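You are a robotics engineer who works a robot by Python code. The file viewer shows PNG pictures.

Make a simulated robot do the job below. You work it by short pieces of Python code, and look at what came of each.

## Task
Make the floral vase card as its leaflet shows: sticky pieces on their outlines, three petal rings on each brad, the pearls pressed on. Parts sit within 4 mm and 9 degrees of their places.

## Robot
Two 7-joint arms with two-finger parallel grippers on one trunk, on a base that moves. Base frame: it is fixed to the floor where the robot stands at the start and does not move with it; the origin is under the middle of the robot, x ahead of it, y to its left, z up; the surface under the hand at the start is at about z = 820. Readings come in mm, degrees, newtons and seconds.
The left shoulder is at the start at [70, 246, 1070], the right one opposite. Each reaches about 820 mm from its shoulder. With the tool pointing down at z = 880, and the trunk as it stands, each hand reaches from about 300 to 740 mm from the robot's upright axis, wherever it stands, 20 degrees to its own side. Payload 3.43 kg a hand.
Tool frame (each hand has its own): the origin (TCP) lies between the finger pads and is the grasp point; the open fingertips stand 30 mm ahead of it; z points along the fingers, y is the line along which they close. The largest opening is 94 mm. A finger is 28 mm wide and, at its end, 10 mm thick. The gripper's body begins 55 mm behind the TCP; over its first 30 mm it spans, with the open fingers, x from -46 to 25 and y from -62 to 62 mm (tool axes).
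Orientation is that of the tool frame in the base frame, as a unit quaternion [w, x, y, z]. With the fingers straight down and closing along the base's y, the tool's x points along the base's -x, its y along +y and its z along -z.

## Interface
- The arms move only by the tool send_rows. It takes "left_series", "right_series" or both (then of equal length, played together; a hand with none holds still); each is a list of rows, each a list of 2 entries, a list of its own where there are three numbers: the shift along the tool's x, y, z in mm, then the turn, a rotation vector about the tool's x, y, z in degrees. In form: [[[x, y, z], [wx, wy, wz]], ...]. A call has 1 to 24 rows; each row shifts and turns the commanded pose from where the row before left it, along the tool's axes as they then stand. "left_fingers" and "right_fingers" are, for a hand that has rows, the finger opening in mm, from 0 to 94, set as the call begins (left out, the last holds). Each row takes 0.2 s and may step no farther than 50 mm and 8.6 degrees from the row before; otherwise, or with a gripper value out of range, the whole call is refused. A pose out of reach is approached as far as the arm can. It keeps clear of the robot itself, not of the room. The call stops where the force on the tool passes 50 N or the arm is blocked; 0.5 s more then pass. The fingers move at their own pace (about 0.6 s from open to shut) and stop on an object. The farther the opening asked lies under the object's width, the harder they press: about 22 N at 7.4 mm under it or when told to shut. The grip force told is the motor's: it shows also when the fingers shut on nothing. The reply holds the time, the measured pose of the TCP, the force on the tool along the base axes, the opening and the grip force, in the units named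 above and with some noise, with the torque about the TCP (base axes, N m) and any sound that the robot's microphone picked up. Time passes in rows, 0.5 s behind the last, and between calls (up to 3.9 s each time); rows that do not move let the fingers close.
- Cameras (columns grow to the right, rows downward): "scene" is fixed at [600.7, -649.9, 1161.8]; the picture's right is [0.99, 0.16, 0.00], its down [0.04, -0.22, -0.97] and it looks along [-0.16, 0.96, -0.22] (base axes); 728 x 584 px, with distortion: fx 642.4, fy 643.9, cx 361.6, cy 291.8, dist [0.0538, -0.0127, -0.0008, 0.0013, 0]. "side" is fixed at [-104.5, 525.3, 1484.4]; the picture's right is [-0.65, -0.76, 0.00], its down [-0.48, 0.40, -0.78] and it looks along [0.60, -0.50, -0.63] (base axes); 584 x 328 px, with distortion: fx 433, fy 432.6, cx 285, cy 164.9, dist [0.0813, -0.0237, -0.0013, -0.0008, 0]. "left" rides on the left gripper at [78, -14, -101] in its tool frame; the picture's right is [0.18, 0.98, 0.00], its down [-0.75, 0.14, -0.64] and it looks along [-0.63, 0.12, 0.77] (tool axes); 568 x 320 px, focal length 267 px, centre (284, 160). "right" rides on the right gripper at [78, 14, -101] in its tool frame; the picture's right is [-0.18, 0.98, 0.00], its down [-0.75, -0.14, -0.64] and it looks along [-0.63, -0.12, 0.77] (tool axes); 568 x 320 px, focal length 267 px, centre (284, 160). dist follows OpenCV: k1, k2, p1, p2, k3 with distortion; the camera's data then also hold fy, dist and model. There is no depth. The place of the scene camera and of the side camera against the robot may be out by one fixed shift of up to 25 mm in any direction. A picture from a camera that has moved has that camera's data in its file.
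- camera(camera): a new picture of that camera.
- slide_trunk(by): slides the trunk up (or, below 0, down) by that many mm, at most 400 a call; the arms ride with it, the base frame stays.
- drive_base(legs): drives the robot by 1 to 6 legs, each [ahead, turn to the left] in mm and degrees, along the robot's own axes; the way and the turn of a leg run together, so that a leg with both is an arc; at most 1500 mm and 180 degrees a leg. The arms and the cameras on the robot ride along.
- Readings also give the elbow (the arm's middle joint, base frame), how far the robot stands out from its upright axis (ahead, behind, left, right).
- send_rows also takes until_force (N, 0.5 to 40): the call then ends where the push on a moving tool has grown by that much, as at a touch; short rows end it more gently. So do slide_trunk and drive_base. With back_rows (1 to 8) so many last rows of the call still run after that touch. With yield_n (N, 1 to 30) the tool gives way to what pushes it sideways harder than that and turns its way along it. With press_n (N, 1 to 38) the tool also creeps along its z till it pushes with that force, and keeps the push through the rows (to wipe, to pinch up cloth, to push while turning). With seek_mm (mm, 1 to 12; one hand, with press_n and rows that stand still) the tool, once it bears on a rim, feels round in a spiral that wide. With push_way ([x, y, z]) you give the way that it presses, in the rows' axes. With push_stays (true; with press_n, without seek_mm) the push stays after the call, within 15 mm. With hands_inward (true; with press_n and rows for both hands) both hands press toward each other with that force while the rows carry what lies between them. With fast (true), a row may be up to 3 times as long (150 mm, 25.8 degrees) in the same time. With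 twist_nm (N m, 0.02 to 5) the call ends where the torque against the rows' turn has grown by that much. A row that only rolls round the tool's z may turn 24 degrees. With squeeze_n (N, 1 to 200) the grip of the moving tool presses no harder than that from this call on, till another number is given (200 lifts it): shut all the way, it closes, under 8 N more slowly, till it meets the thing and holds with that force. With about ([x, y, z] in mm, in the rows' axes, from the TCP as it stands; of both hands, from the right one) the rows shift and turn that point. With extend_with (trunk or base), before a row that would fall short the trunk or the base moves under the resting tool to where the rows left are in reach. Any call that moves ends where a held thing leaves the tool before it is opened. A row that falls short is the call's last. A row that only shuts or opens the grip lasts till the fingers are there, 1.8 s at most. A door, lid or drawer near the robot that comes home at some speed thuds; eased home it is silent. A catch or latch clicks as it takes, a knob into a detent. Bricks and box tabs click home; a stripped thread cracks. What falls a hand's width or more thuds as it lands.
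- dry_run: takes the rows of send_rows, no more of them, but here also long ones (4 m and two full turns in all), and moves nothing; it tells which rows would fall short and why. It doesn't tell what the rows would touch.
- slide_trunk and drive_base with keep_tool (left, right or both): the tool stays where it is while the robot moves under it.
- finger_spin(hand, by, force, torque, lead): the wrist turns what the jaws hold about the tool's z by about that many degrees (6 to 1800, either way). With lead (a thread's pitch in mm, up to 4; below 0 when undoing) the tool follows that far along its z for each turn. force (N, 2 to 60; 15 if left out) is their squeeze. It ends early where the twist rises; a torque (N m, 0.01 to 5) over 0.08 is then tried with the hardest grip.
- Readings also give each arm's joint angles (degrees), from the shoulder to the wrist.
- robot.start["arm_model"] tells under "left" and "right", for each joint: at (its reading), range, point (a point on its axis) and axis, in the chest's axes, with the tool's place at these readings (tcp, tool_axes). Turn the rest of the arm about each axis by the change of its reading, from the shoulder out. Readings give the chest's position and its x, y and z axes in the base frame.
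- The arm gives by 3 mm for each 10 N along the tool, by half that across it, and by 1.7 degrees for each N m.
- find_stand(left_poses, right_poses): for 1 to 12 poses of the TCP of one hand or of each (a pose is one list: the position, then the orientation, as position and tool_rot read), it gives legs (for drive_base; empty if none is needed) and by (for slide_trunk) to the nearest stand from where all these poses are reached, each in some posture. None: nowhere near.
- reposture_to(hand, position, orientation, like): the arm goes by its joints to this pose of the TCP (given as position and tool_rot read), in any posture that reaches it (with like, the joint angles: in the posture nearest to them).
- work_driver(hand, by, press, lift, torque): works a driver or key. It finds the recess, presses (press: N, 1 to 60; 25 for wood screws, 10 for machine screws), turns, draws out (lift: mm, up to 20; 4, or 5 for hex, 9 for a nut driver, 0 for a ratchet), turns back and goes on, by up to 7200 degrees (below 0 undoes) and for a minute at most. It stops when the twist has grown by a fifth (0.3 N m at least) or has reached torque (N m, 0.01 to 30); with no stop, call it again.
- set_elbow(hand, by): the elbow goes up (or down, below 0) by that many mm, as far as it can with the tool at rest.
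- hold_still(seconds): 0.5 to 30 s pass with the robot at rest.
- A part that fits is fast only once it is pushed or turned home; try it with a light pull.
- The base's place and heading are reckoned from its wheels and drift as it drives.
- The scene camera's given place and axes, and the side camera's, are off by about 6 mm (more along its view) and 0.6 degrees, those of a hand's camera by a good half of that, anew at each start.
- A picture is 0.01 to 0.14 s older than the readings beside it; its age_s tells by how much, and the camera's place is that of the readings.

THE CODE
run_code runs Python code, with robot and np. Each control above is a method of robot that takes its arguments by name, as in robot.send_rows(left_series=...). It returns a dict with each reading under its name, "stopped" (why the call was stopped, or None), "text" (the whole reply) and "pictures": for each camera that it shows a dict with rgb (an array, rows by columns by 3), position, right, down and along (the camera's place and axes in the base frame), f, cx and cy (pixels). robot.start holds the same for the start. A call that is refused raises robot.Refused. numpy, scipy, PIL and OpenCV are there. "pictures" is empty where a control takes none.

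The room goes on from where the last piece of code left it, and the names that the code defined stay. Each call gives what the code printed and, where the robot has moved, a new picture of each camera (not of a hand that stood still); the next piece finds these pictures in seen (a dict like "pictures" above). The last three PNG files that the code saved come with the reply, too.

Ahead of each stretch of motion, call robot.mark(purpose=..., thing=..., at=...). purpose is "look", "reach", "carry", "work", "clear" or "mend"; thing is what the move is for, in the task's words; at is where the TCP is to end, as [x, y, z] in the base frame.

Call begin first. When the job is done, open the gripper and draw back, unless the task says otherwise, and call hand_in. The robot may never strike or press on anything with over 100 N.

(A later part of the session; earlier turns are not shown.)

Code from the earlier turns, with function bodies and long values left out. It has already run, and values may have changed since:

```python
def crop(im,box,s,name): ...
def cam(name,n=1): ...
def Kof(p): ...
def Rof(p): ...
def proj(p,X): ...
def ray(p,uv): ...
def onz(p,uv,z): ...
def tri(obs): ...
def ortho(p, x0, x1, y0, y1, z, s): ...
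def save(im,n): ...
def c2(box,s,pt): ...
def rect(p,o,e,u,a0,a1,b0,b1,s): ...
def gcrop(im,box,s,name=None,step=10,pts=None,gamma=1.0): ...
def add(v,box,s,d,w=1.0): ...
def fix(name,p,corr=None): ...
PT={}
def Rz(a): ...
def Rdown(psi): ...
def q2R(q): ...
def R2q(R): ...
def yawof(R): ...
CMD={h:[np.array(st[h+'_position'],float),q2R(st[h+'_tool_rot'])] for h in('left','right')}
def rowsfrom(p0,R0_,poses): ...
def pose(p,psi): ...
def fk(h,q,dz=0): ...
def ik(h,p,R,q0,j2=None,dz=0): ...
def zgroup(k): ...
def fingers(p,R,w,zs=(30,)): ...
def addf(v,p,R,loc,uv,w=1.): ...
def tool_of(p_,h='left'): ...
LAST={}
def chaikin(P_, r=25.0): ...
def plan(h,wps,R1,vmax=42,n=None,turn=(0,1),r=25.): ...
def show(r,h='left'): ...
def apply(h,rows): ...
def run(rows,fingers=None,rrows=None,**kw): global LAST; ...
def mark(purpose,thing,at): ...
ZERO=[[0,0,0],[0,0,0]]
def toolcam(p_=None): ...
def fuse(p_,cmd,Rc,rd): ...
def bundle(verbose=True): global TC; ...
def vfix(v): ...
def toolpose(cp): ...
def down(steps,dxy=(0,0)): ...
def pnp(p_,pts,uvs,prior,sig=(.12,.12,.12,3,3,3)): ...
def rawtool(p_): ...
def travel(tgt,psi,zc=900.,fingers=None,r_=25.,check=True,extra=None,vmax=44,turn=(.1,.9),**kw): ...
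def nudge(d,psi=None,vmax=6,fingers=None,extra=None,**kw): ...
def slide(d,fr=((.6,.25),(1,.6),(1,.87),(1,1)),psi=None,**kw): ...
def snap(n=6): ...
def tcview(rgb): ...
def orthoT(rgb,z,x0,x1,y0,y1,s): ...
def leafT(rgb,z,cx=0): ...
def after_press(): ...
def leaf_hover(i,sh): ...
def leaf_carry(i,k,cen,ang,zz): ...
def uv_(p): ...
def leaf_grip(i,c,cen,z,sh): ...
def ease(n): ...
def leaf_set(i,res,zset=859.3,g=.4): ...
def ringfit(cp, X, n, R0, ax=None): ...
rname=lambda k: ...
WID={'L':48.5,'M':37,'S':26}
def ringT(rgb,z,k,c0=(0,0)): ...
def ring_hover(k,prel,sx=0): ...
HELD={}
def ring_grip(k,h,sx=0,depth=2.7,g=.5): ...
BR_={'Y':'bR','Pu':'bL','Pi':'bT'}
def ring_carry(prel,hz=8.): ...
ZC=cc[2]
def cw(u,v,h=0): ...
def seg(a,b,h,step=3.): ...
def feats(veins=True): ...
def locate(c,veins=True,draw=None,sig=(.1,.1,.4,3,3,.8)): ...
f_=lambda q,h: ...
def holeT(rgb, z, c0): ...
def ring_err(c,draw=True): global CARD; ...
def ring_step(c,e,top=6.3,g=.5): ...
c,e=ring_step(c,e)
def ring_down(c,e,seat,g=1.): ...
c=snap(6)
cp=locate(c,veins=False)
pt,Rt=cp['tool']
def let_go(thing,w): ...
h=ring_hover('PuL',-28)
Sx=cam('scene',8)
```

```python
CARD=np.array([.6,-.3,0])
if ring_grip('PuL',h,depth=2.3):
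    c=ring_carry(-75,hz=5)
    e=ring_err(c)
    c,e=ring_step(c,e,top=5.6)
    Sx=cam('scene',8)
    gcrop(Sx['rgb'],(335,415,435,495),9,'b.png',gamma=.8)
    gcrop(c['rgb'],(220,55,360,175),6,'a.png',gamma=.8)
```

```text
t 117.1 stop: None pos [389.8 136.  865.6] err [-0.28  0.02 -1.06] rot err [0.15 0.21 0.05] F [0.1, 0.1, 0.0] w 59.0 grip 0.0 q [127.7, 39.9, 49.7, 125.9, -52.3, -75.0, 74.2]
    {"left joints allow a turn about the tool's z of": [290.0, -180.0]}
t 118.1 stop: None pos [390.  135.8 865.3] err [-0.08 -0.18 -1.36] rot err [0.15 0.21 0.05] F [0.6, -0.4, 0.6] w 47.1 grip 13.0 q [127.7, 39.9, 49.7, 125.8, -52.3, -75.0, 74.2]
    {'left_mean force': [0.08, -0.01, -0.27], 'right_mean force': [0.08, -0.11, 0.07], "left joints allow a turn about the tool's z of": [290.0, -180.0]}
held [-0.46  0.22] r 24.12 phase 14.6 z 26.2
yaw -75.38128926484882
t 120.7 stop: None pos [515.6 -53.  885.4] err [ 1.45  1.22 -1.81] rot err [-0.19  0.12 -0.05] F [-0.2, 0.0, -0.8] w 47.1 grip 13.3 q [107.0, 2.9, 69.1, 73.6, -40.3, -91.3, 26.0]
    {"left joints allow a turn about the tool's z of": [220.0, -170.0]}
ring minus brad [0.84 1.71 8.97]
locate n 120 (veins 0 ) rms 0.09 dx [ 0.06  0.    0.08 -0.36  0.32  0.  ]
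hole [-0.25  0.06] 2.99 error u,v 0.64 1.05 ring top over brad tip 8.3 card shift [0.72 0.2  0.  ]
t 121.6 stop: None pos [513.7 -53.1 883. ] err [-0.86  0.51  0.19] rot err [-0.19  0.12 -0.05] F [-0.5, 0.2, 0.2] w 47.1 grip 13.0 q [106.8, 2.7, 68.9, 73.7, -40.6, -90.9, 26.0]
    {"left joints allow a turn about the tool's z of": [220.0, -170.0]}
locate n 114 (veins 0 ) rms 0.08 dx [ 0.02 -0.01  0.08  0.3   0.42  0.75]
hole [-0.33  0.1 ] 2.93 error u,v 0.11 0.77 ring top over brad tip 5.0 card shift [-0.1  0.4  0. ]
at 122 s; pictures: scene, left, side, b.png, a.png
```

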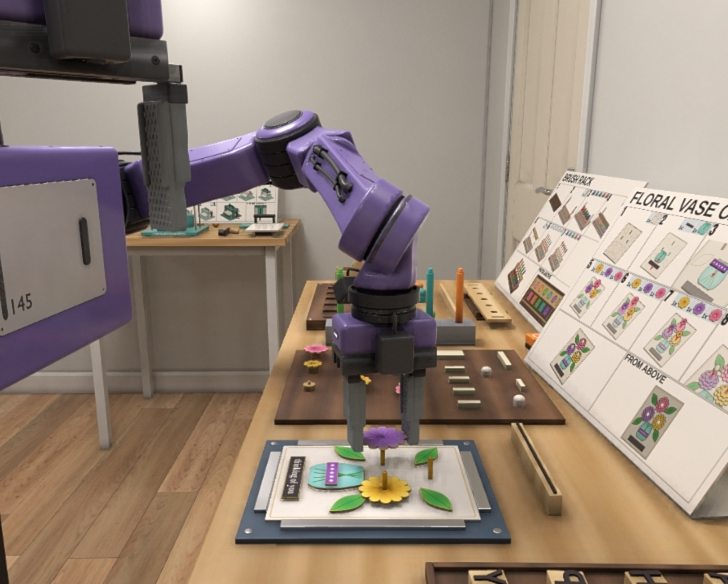

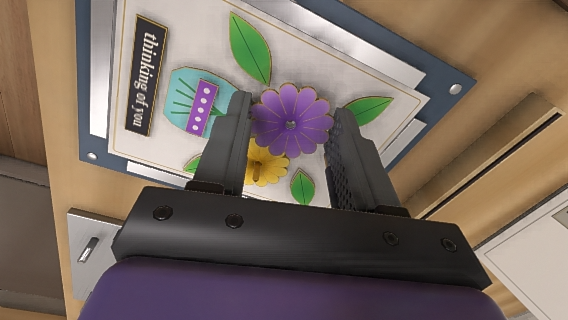

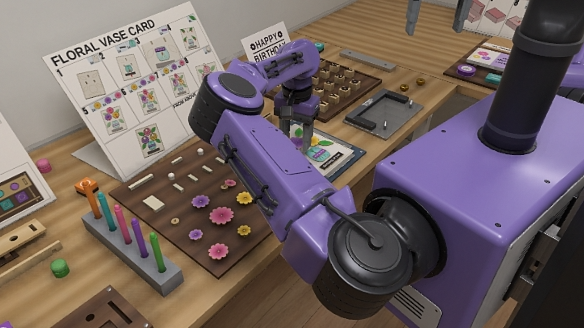

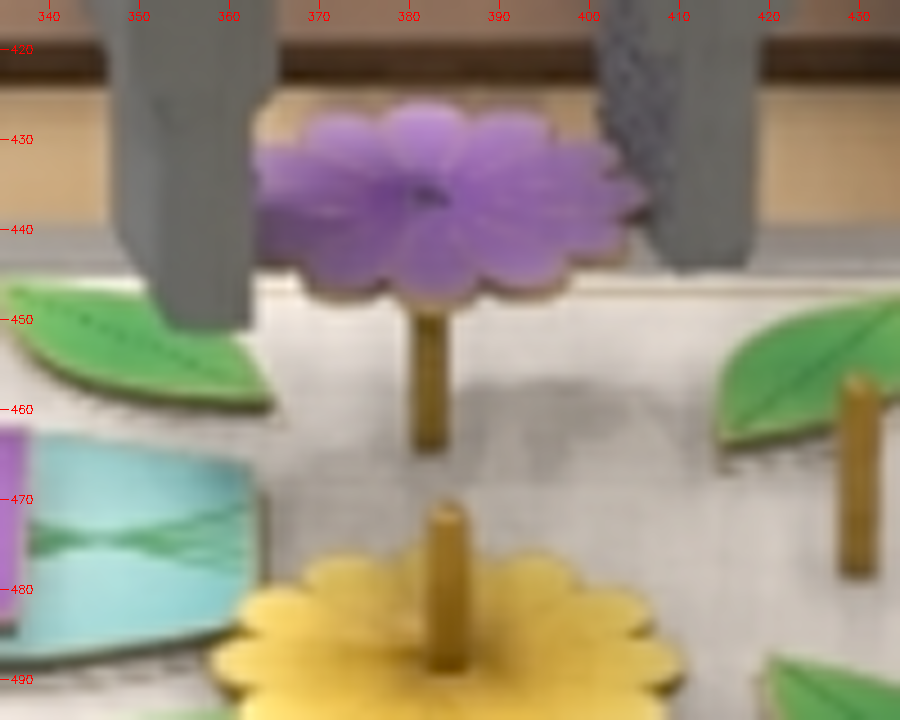

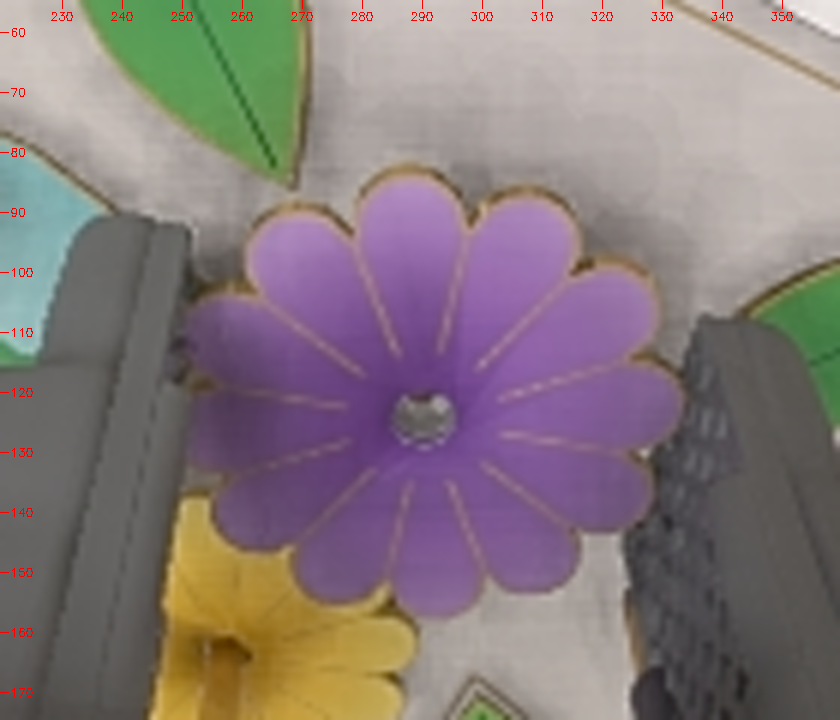

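```python
def ring_down(c,e,seat,g=.5,uf=5):
    total=e[2]+24-seat
    first=[.7,.8,.9,1.2,2]; rest=total-sum(first)-2.5
    if rest>0: n=int(np.ceil(rest/4.)); steps=first+[rest/n]*n+[1.5,1]
    else: steps=list(np.array(first+[1.5,1])*total/8.1)
    r=run(down(steps,-g*e[:2]),until_force=uf)
    if r['stopped']: CMD['left'][0]=np.array(r['left_position'])-[0,0,1.]
    c=snap(6); cp=locate(c,veins=False); pt,Rt=cp['tool']
    print('ring top over card',round(pt[2]-HELD['z']-ZC,1),'hand minus brad',(pt+Rt@np.r_[HELD['use'],0]-PT[BR_[HELD['k'][:-1]]+'c'])[:2])
    gcrop(c['rgb'],(220,55,360,175),6,'a.png',gamma=.8)
    return c,pt[2]-HELD['z']-ZC
c,ht=ring_down(c,e,7.)
Sx=cam('scene',8); gcrop(Sx['rgb'],(335,425,435,505),9,'b.png',gamma=.8)
```

```text
t 124.5 stop: None pos [513.9 -54.1 860.9] err [-0.66 -0.1   0.05] rot err [-0.16 -0.03  0.04] F [0.1, -0.1, 2.5] w 47.1 grip 13.1 q [105.1, 2.0, 67.4, 73.4, -42.5, -88.3, 25.2]
    {"left joints allow a turn about the tool's z of": [220.0, -170.0]}
locate n 105 (veins 0 ) rms 0.07 dx [-0.    0.01  0.07  0.9   0.12 -0.39]
ring top over card 8.3 hand minus brad [0.36 0.34]
at 124 s; pictures: scene, left, side, a.png, b.png
```

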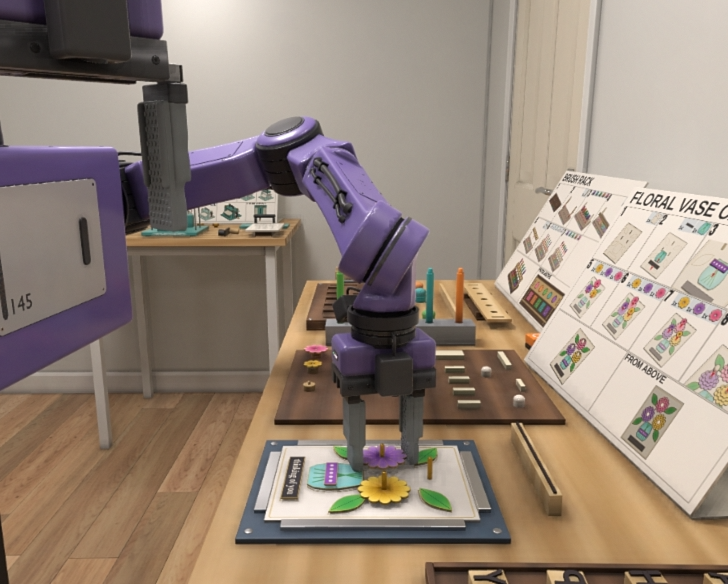

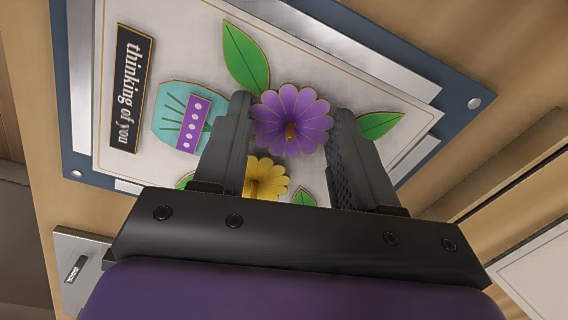

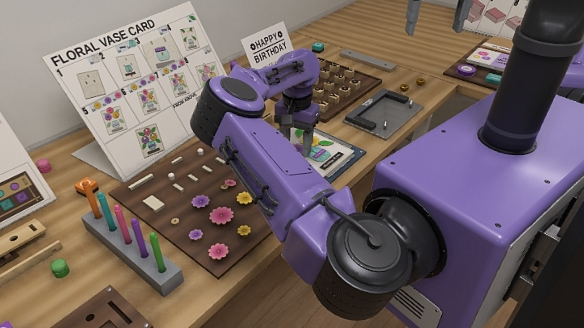

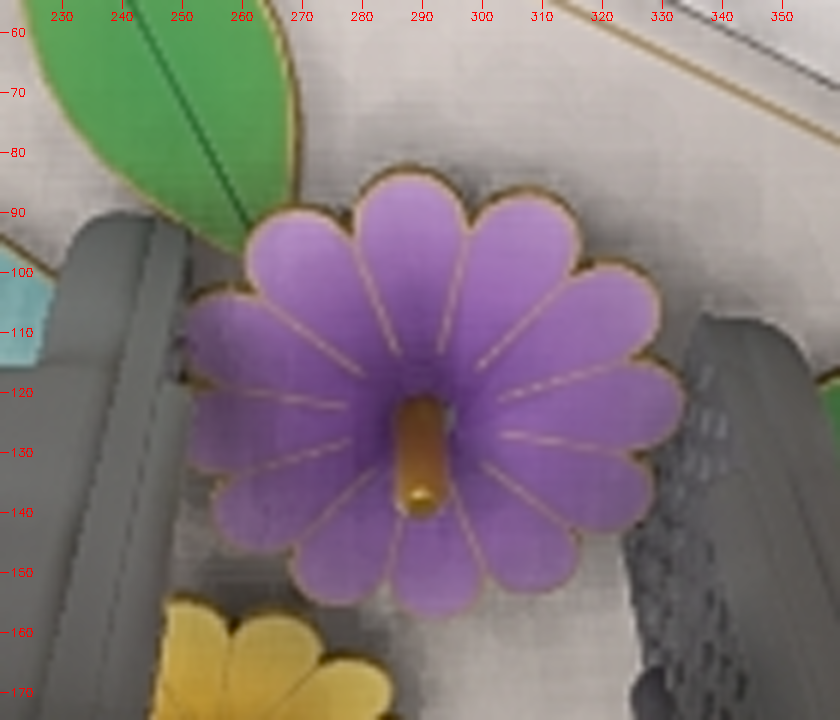

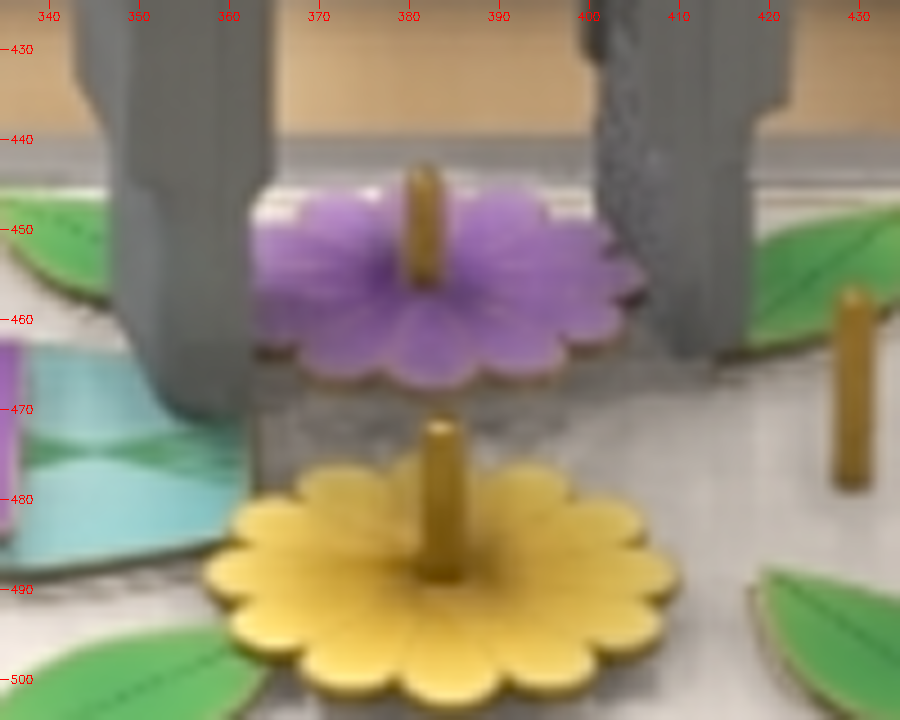

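```python
let_go(rname('PuL'),54)
h=ring_hover('PiL',-15,sx=3.5)
Sx=cam('scene',8); gcrop(Sx['rgb'],(330,435,480,525),7,'b.png',gamma=.9)
```

```text
t 125.0 stop: None pos [513.3 -53.5 861.7] err [-1.26  0.5   0.85] rot err [-0.19  0.12 -0.05] F [-1.9, -0.1, 2.9] w 54.2 grip 0.1 q [105.1, 2.0, 67.4, 73.4, -42.4, -88.2, 25.2]
    {'left_mean force': [-1.16, 0.14, 2.93], 'right_mean force': [-0.17, 0.25, 0.06], "left joints allow a turn about the tool's z of": [220.0, -170.0]}
t 128.0 stop: None pos [445.5 212.9 877.4] err [ 0.53  0.11 -0.56] rot err [-0.12 -0.11  0.19] F [0.4, -0.3, 0.4] w 59.1 grip 0.1 q [129.7, 49.7, 45.2, 117.6, -49.8, -80.9, 72.4]
    {"left joints allow a turn about the tool's z of": [260.0, -180.0]}
ring in tool [2.93 0.26] r 23.87 phase -14.7 z 38.2 world [441.75 213.2  838.96] vs [441.49 213.13 838.96]
at 128 s; pictures: scene, left, side, a.png, b.png
```

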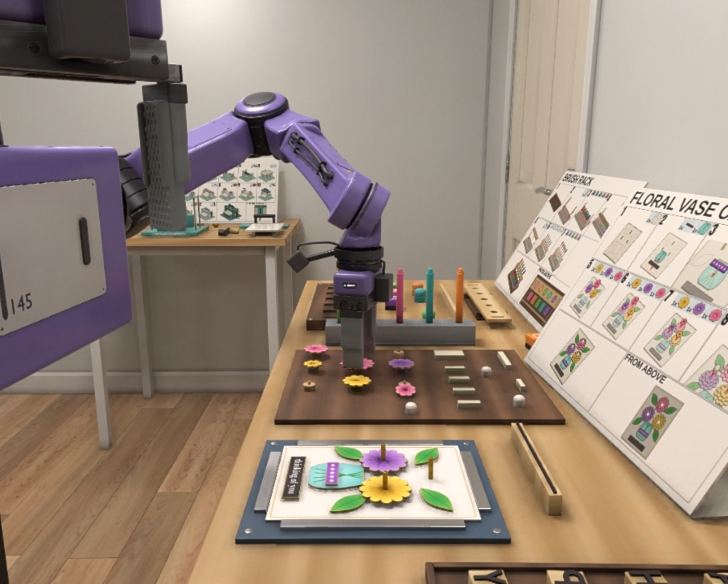

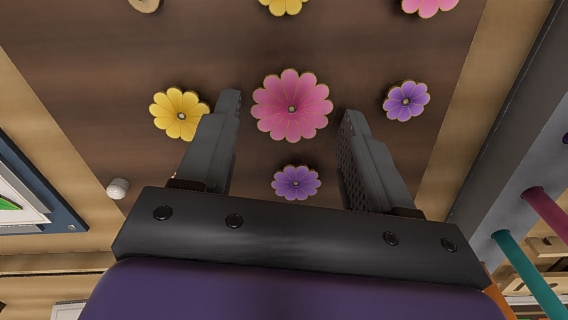

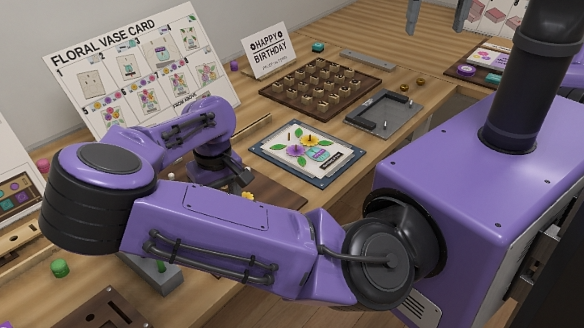

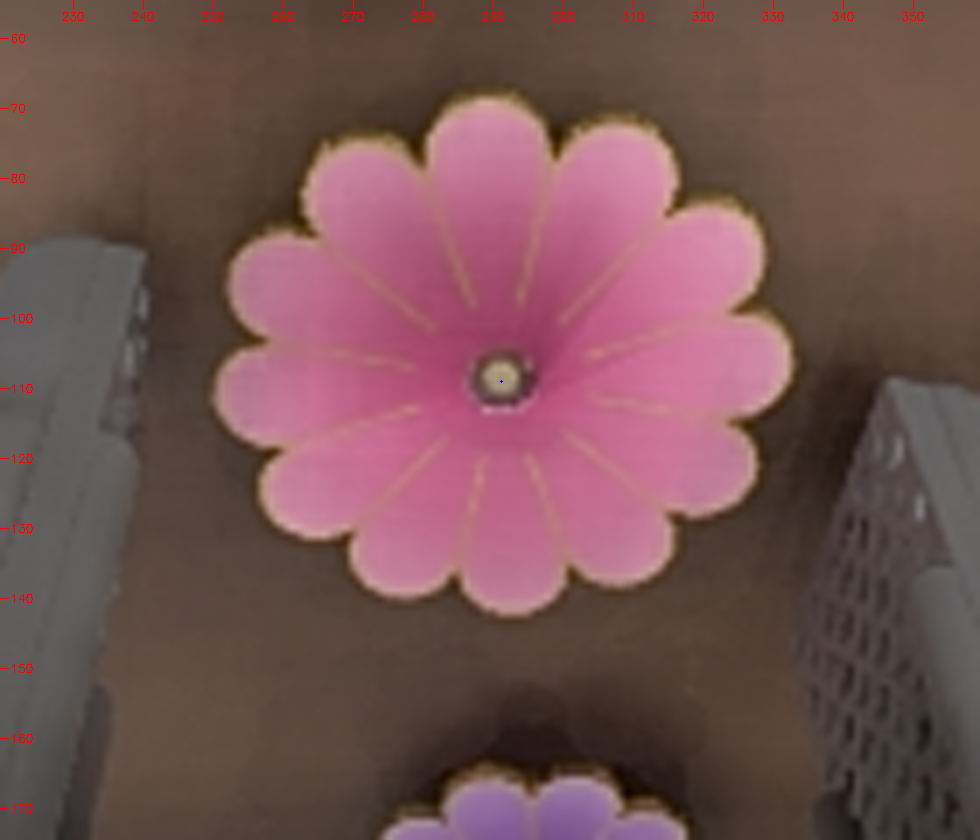

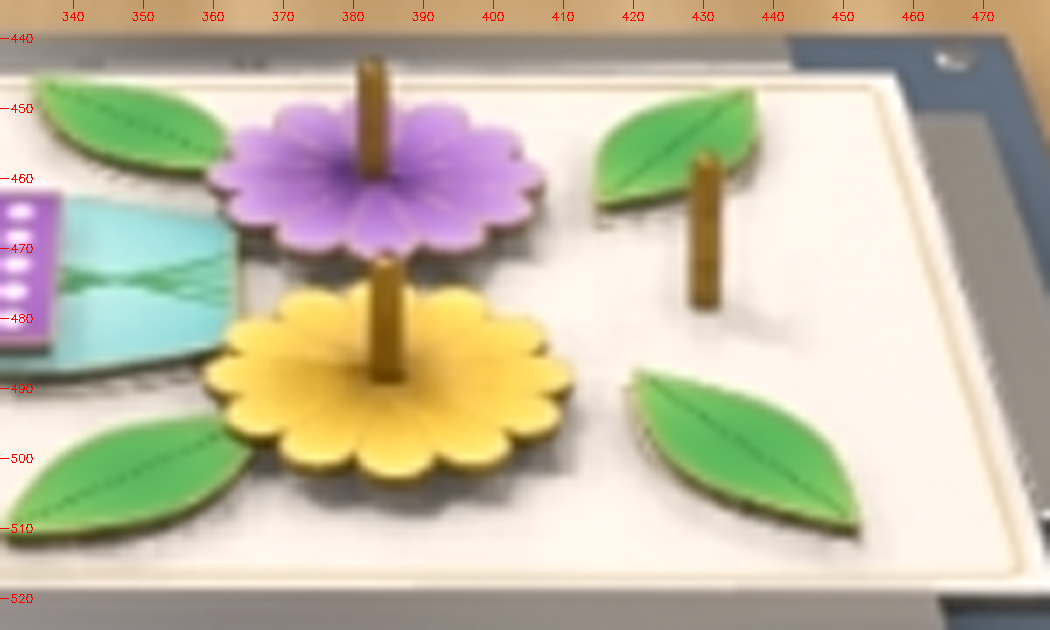

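```python
CARD=np.array([.8,0,0])
def views(k):
    Sx=cam('scene',8); x={'Y':384,'Pu':382,'Pi':430}[k[:-1]]; y={'Y':470,'Pu':443,'Pi':456}[k[:-1]]
    a=gcrop(Sx['rgb'],(x-45,y-35,x+45,y+45),9,gamma=.8); b=gcrop(c['rgb'],(220,55,360,175),6,gamma=.8); save(np.hstack([b,a]),'a.png')
if ring_grip('PiL',h,sx=3.5,depth=2.3):
    c=ring_carry(-15,hz=5)
    e=ring_err(c)
    c,e=ring_step(c,e,top=5.6)
    views('PiL')
```

```text
t 129.3 stop: None pos [446.9 213.6 865.9] err [ 1.72  0.71 -0.76] rot err [-0.12 -0.11  0.19] F [0.4, 0.0, 0.2] w 59.1 grip 0.0 q [128.4, 49.3, 44.6, 117.3, -51.5, -79.2, 72.0]
    {"left joints allow a turn about the tool's z of": [260.0, -180.0]}
t 130.4 stop: None pos [444.9 212.9 866.2] err [-0.28  0.01 -0.46] rot err [-0.12 -0.11  0.19] F [-0.6, -0.1, 0.3] w 46.3 grip 10.9 q [128.5, 49.3, 44.5, 117.5, -51.5, -79.2, 72.2]
    {'left_mean force': [0.06, 0.03, -0.27], 'right_mean force': [0.09, -0.06, 0.09], "left joints allow a turn about the tool's z of": [260.0, -180.0]}
held [3.63 0.27] r 23.93 phase 14.9 z 27.3
yaw -15.07841114880324
t 133.4 stop: None pos [568.9 -75.8 887.7] err [ 0.57 -0.77 -0.6 ] rot err [-0.12 -0.11  0.27] F [-0.1, 0.0, 0.3] w 46.3 grip 11.0 q [107.0, -11.0, 58.7, 48.9, -26.6, -92.0, 72.9]
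    {"left joints allow a turn about the tool's z of": [260.0, -110.0]}
ring minus brad [ 0.61 -0.91 10.24]
locate n 59 (veins 0 ) rms 0.06 dx [-0.   -0.01  0.17  0.68 -0.55 -0.14]
hole [3.83 0.04] 2.89 error u,v -0.28 -0.62 ring top over brad tip 9.0 card shift [ 1.38 -0.64  0.  ]
t 134.2 stop: None pos [569.4 -74.9 885.7] err [0.33 0.35 1.25] rot err [-0.12 -0.11  0.27] F [-0.6, -0.5, 0.0] w 46.3 grip 10.3 q [106.9, -10.9, 58.6, 49.0, -26.8, -91.7, 72.8]
    {"left joints allow a turn about the tool's z of": [260.0, -110.0]}
locate n 60 (veins 0 ) rms 0.07 dx [0.01 0.01 0.22 0.11 0.25 0.06]
hole [3.68 0.06] 2.84 error u,v 0.24 0.01 ring top over brad tip 6.8 card shift [ 0.8  -0.35  0.  ]
at 134 s; pictures: scene, left, side, a.png
```

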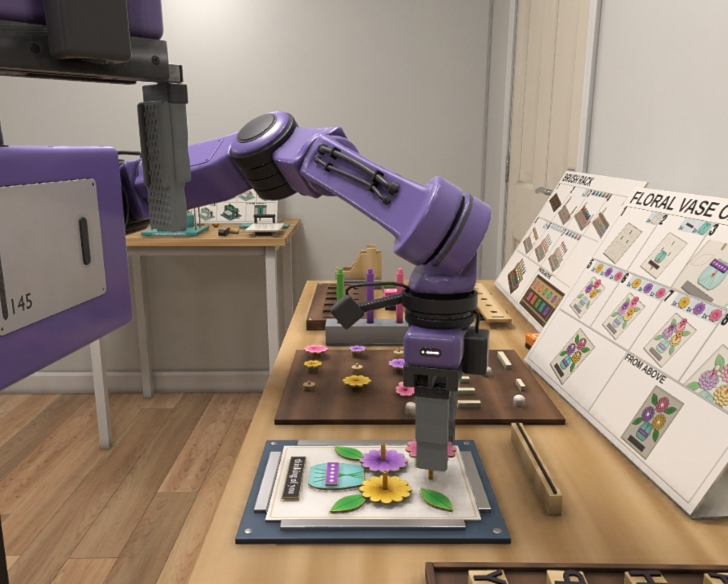

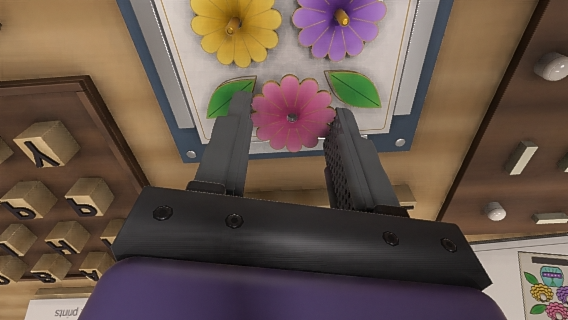

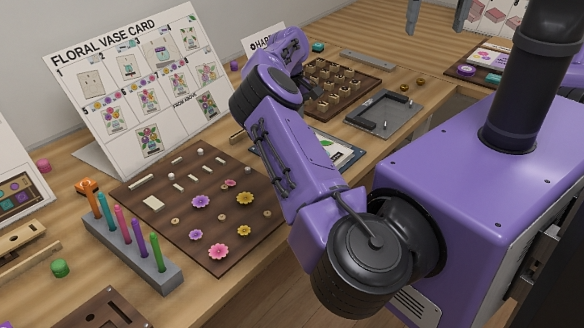

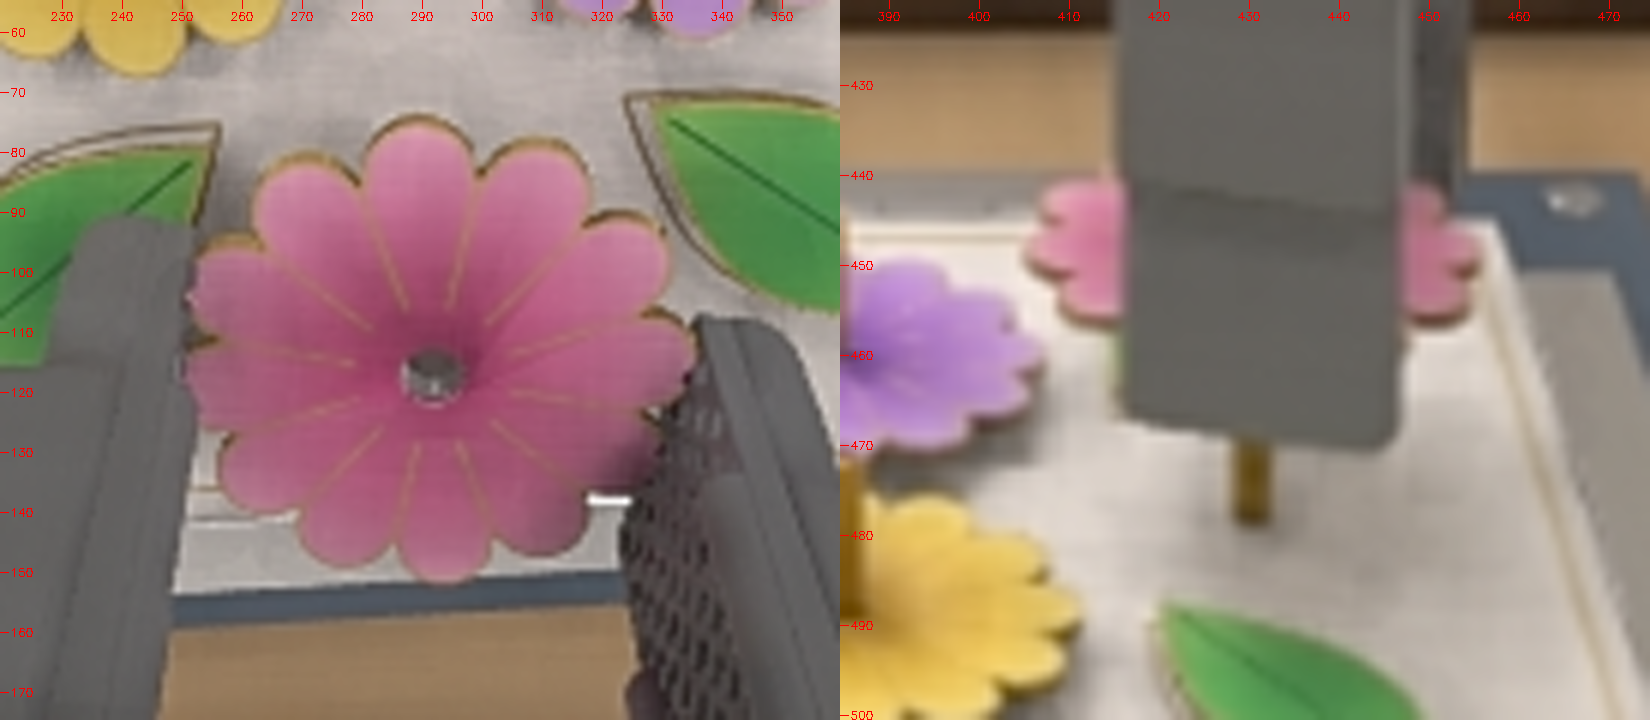

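```python
c,ht=ring_down(c,e,5.6,g=1.)
views('PiL')
```

```text
t 136.8 stop: None pos [568.9 -76.3 862.6] err [ 0.06 -0.99  3.4 ] rot err [-0.01 -0.11  0.27] F [0.1, -0.7, 4.3] w 46.3 grip 11.3 q [104.7, -11.7, 56.9, 48.3, -28.1, -88.9, 71.6]
    {"left joints allow a turn about the tool's z of": [260.0, -110.0]}
locate n 76 (veins 0 ) rms 0.08 dx [ 0.02 -0.03  0.26  1.3  -0.19  0.36]
ring top over card 7.2 hand minus brad [0.32 0.03]
at 137 s; pictures: scene, left, side, a.png
```

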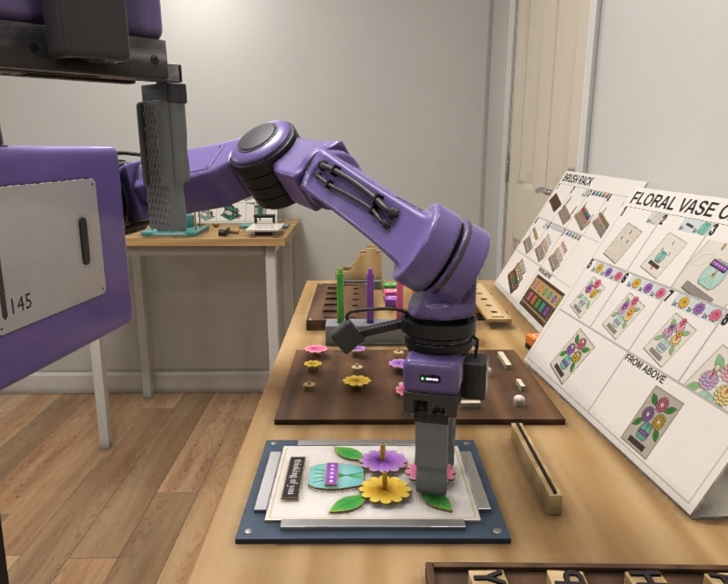

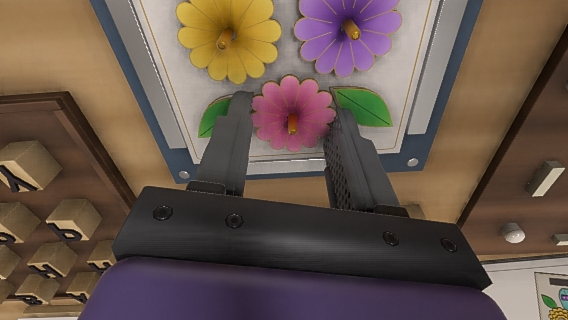

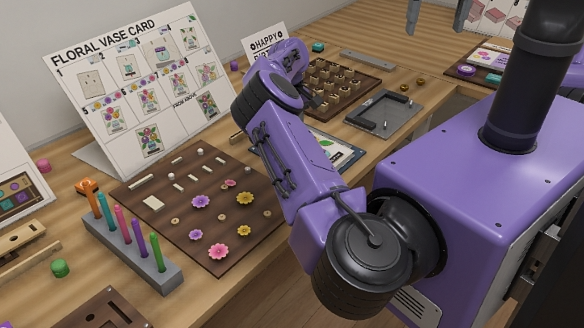

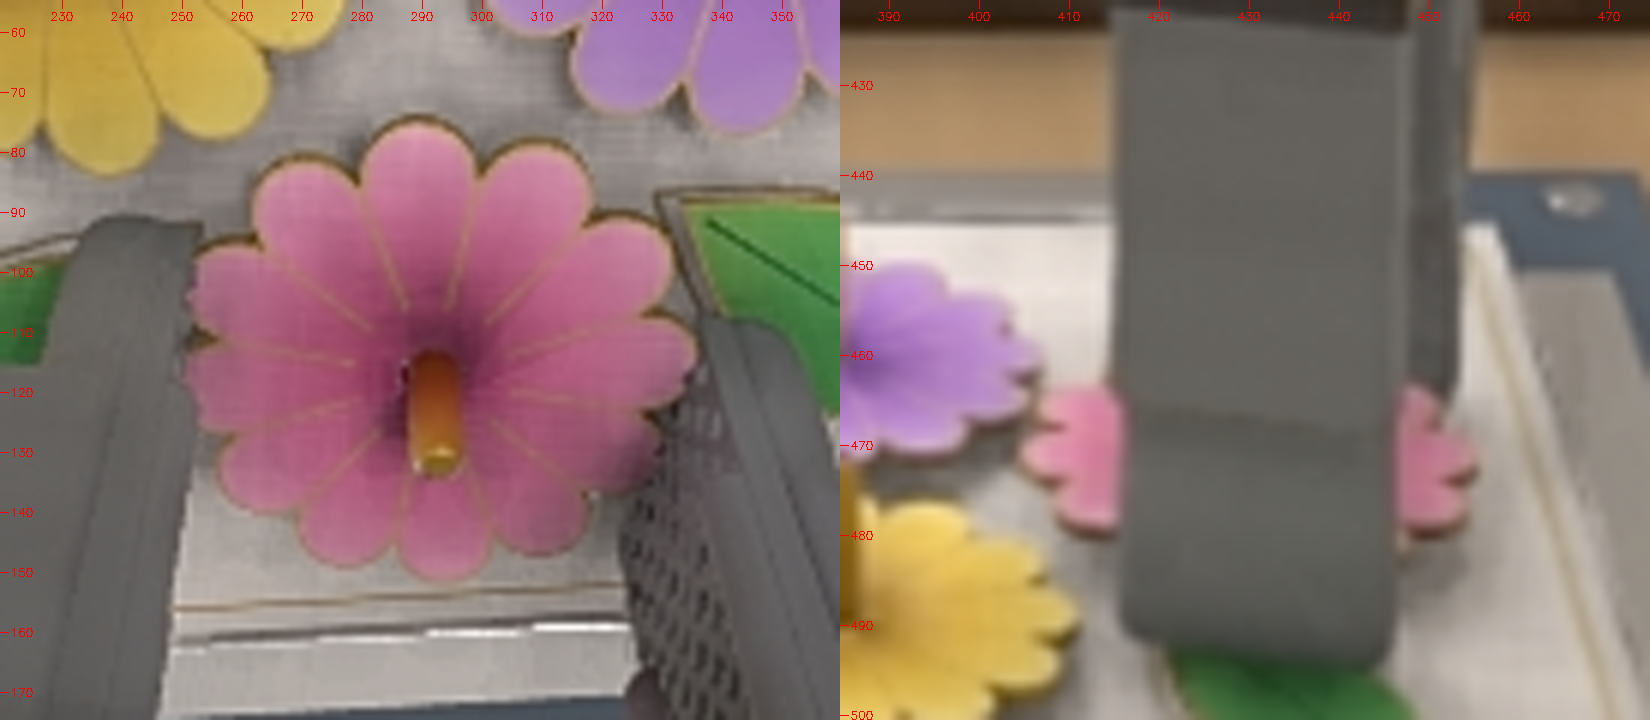

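```python
def let_go(thing,w):
    mark('clear',thing,CMD['left'][0])
    if LAST['left_force'][2]>3: run(down([-2.]))
    r=run([ZERO],fingers=w)
    p=np.array(r['left_position']); CMD['left'][0][:2]=(CMD['left'][0][:2]+p[:2])/2
let_go(rname('PiL'),53)
WID['M']=36.5
h=ring_hover('YM',-2.8)
assert np.abs(h[1]).max()<3.5
if ring_grip('YM',h,depth=2.5):
    c=ring_carry(-3,hz=5)
    e=ring_err(c)
    c,e=ring_step(c,e,top=5.6)
    views('YM')
```

```text
t 137.3 stop: None pos [569.2 -76.2 862.6] err [ 0.36 -0.89  1.4 ] rot err [-0.11  0.01  0.27] F [-0.9, -1.0, 2.4] w 46.3 grip 11.1 q [104.5, -11.8, 56.9, 47.9, -27.9, -89.2, 71.5]
    {"left joints allow a turn about the tool's z of": [260.0, -110.0]}
t 137.9 stop: None pos [570.8 -75.8 861.9] err [ 1.96 -0.49  0.7 ] rot err [0.01 0.11 0.39] F [-0.5, 0.5, -0.3] w 53.1 grip 0.1 q [104.4, -12.0, 56.9, 47.4, -27.8, -89.5, 71.4]
    {'left_mean force': [-0.61, 0.43, 0.61], 'right_mean force': [-0.03, -0.52, -0.09], "left joints allow a turn about the tool's z of": [260.0, -110.0]}
t 140.6 stop: None pos [451.  147.  878.6] err [-1.44  0.84  0.64] rot err [-0.24  0.1  -0.08] F [0.2, 0.0, 0.7] w 46.9 grip 0.0 q [130.1, 34.9, 45.5, 113.6, -44.3, -73.4, 86.4]
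    {"left joints allow a turn about the tool's z of": [310.0, -150.0]}
ring in tool [-2.72 -0.75] r 18.0 phase 0.1 z 40.4 world [453.78 145.6  838.96] vs [452.44 146.16 838.96]
t 141.7 stop: None pos [454.6 146.8 868.4] err [0.8  1.1  1.94] rot err [-0.24  0.1  -0.08] F [-0.4, -0.2, -0.6] w 46.9 grip 0.1 q [128.6, 34.1, 45.0, 112.7, -45.8, -71.8, 86.0]
    {"left joints allow a turn about the tool's z of": [280.0, -150.0]}
t 142.4 stop: None pos [454.8 146.7 868.2] err [1.   1.   1.74] rot err [-0.24  0.1  -0.08] F [-0.3, -0.5, 0.8] w 34.7 grip 12.6 q [128.5, 34.0, 45.0, 112.7, -45.8, -71.7, 85.9]
    {'left_mean force': [-0.25, -0.04, -0.11], 'right_mean force': [-0.03, 0.0, -0.3], "left joints allow a turn about the tool's z of": [280.0, -150.0]}
held [-0.02  0.2 ] r 18.11 phase 0.1 z 28.9
yaw -2.8575516074529332
t 145.0 stop: None pos [ 524.7 -110.2  893.2] err [ 0.66 -0.26  3.34] rot err [0.   0.   0.09] F [-0.1, -1.2, -0.5] w 34.7 grip 13.8 q [112.0, -13.5, 57.4, 56.8, -24.1, -87.9, 90.2]
    {"left joints allow a turn about the tool's z of": [290.0, -80.0]}
ring minus brad [ 0.6  -0.04 13.75]
locate n 85 (veins 0 ) rms 0.06 dx [-0.01 -0.02  0.11  0.76 -0.38 -0.1 ]
hole [-0.3   0.18] 2.67 error u,v 0.17 0.51 ring top over brad tip 12.6 card shift [ 1.54 -0.95  0.  ]
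t 146.0 stop: None pos [ 524.6 -111.   884.5] err [ 0.03 -0.46 -1.42] rot err [0.11 0.01 0.09] F [-0.1, -0.1, -0.1] w 34.7 grip 13.0 q [111.2, -14.0, 56.8, 56.3, -24.6, -87.1, 89.8]
    {"left joints allow a turn about the tool's z of": [290.0, -80.0]}
locate n 69 (veins 0 ) rms 0.07 dx [-0.02 -0.01  0.16  1.23 -0.58  0.07]
hole [-0.36  0.23] 2.6 error u,v -0.51 -0.39 ring top over brad tip 4.3 card shift [ 1.98 -1.63  0.  ]
at 146 s; pictures: scene, left, side, a.png
```

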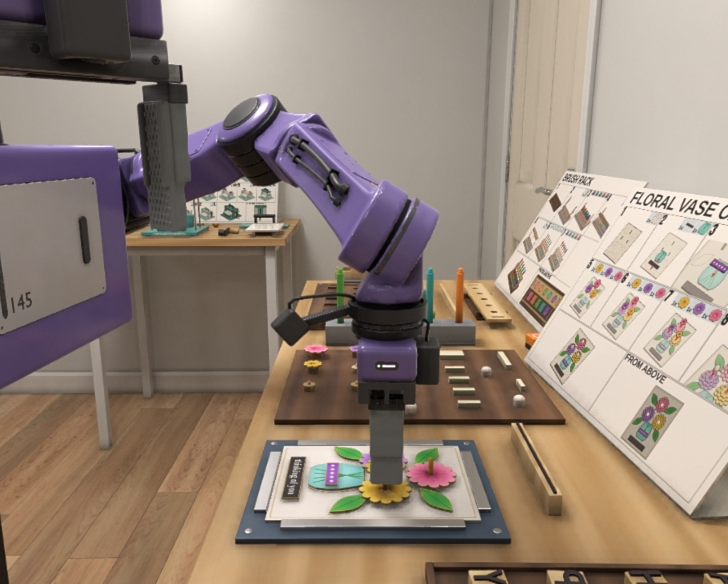

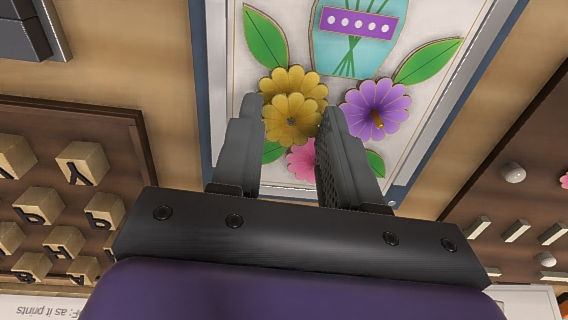

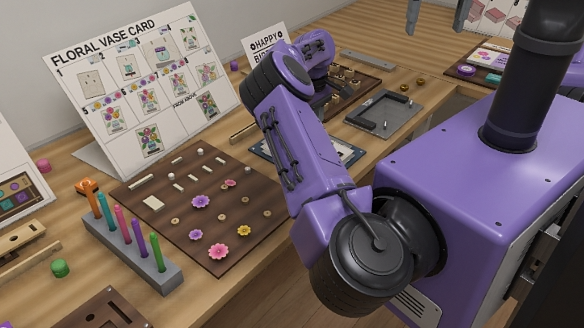

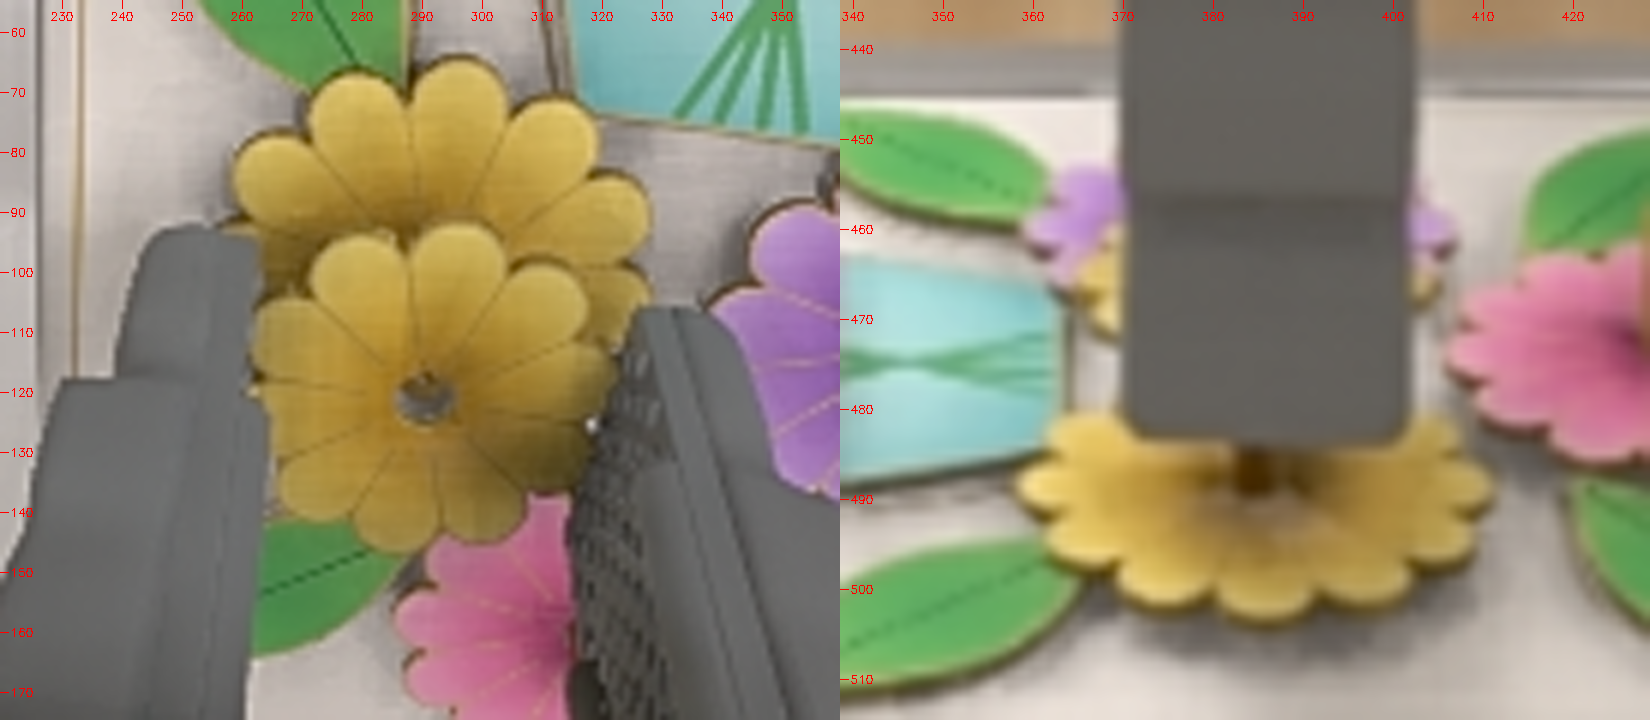

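```python
c,ht=ring_down(c,e,10.2,g=.3)
views('YM')
```

```text
t 148.5 stop: None pos [ 523.3 -110.8  865. ] err [-1.4  -0.4  -2.86] rot err [0.   0.   0.09] F [-0.3, 0.3, 0.2] w 34.7 grip 13.4 q [109.8, -14.3, 55.4, 56.8, -25.9, -84.5, 89.1]
    {"left joints allow a turn about the tool's z of": [280.0, -80.0]}
locate n 82 (veins 0 ) rms 0.07 dx [-0.03  0.02  0.04  0.29  1.64  0.92]
ring top over card 9.4 hand minus brad [0.47 0.58]
at 149 s; pictures: scene, left, side, a.png
```

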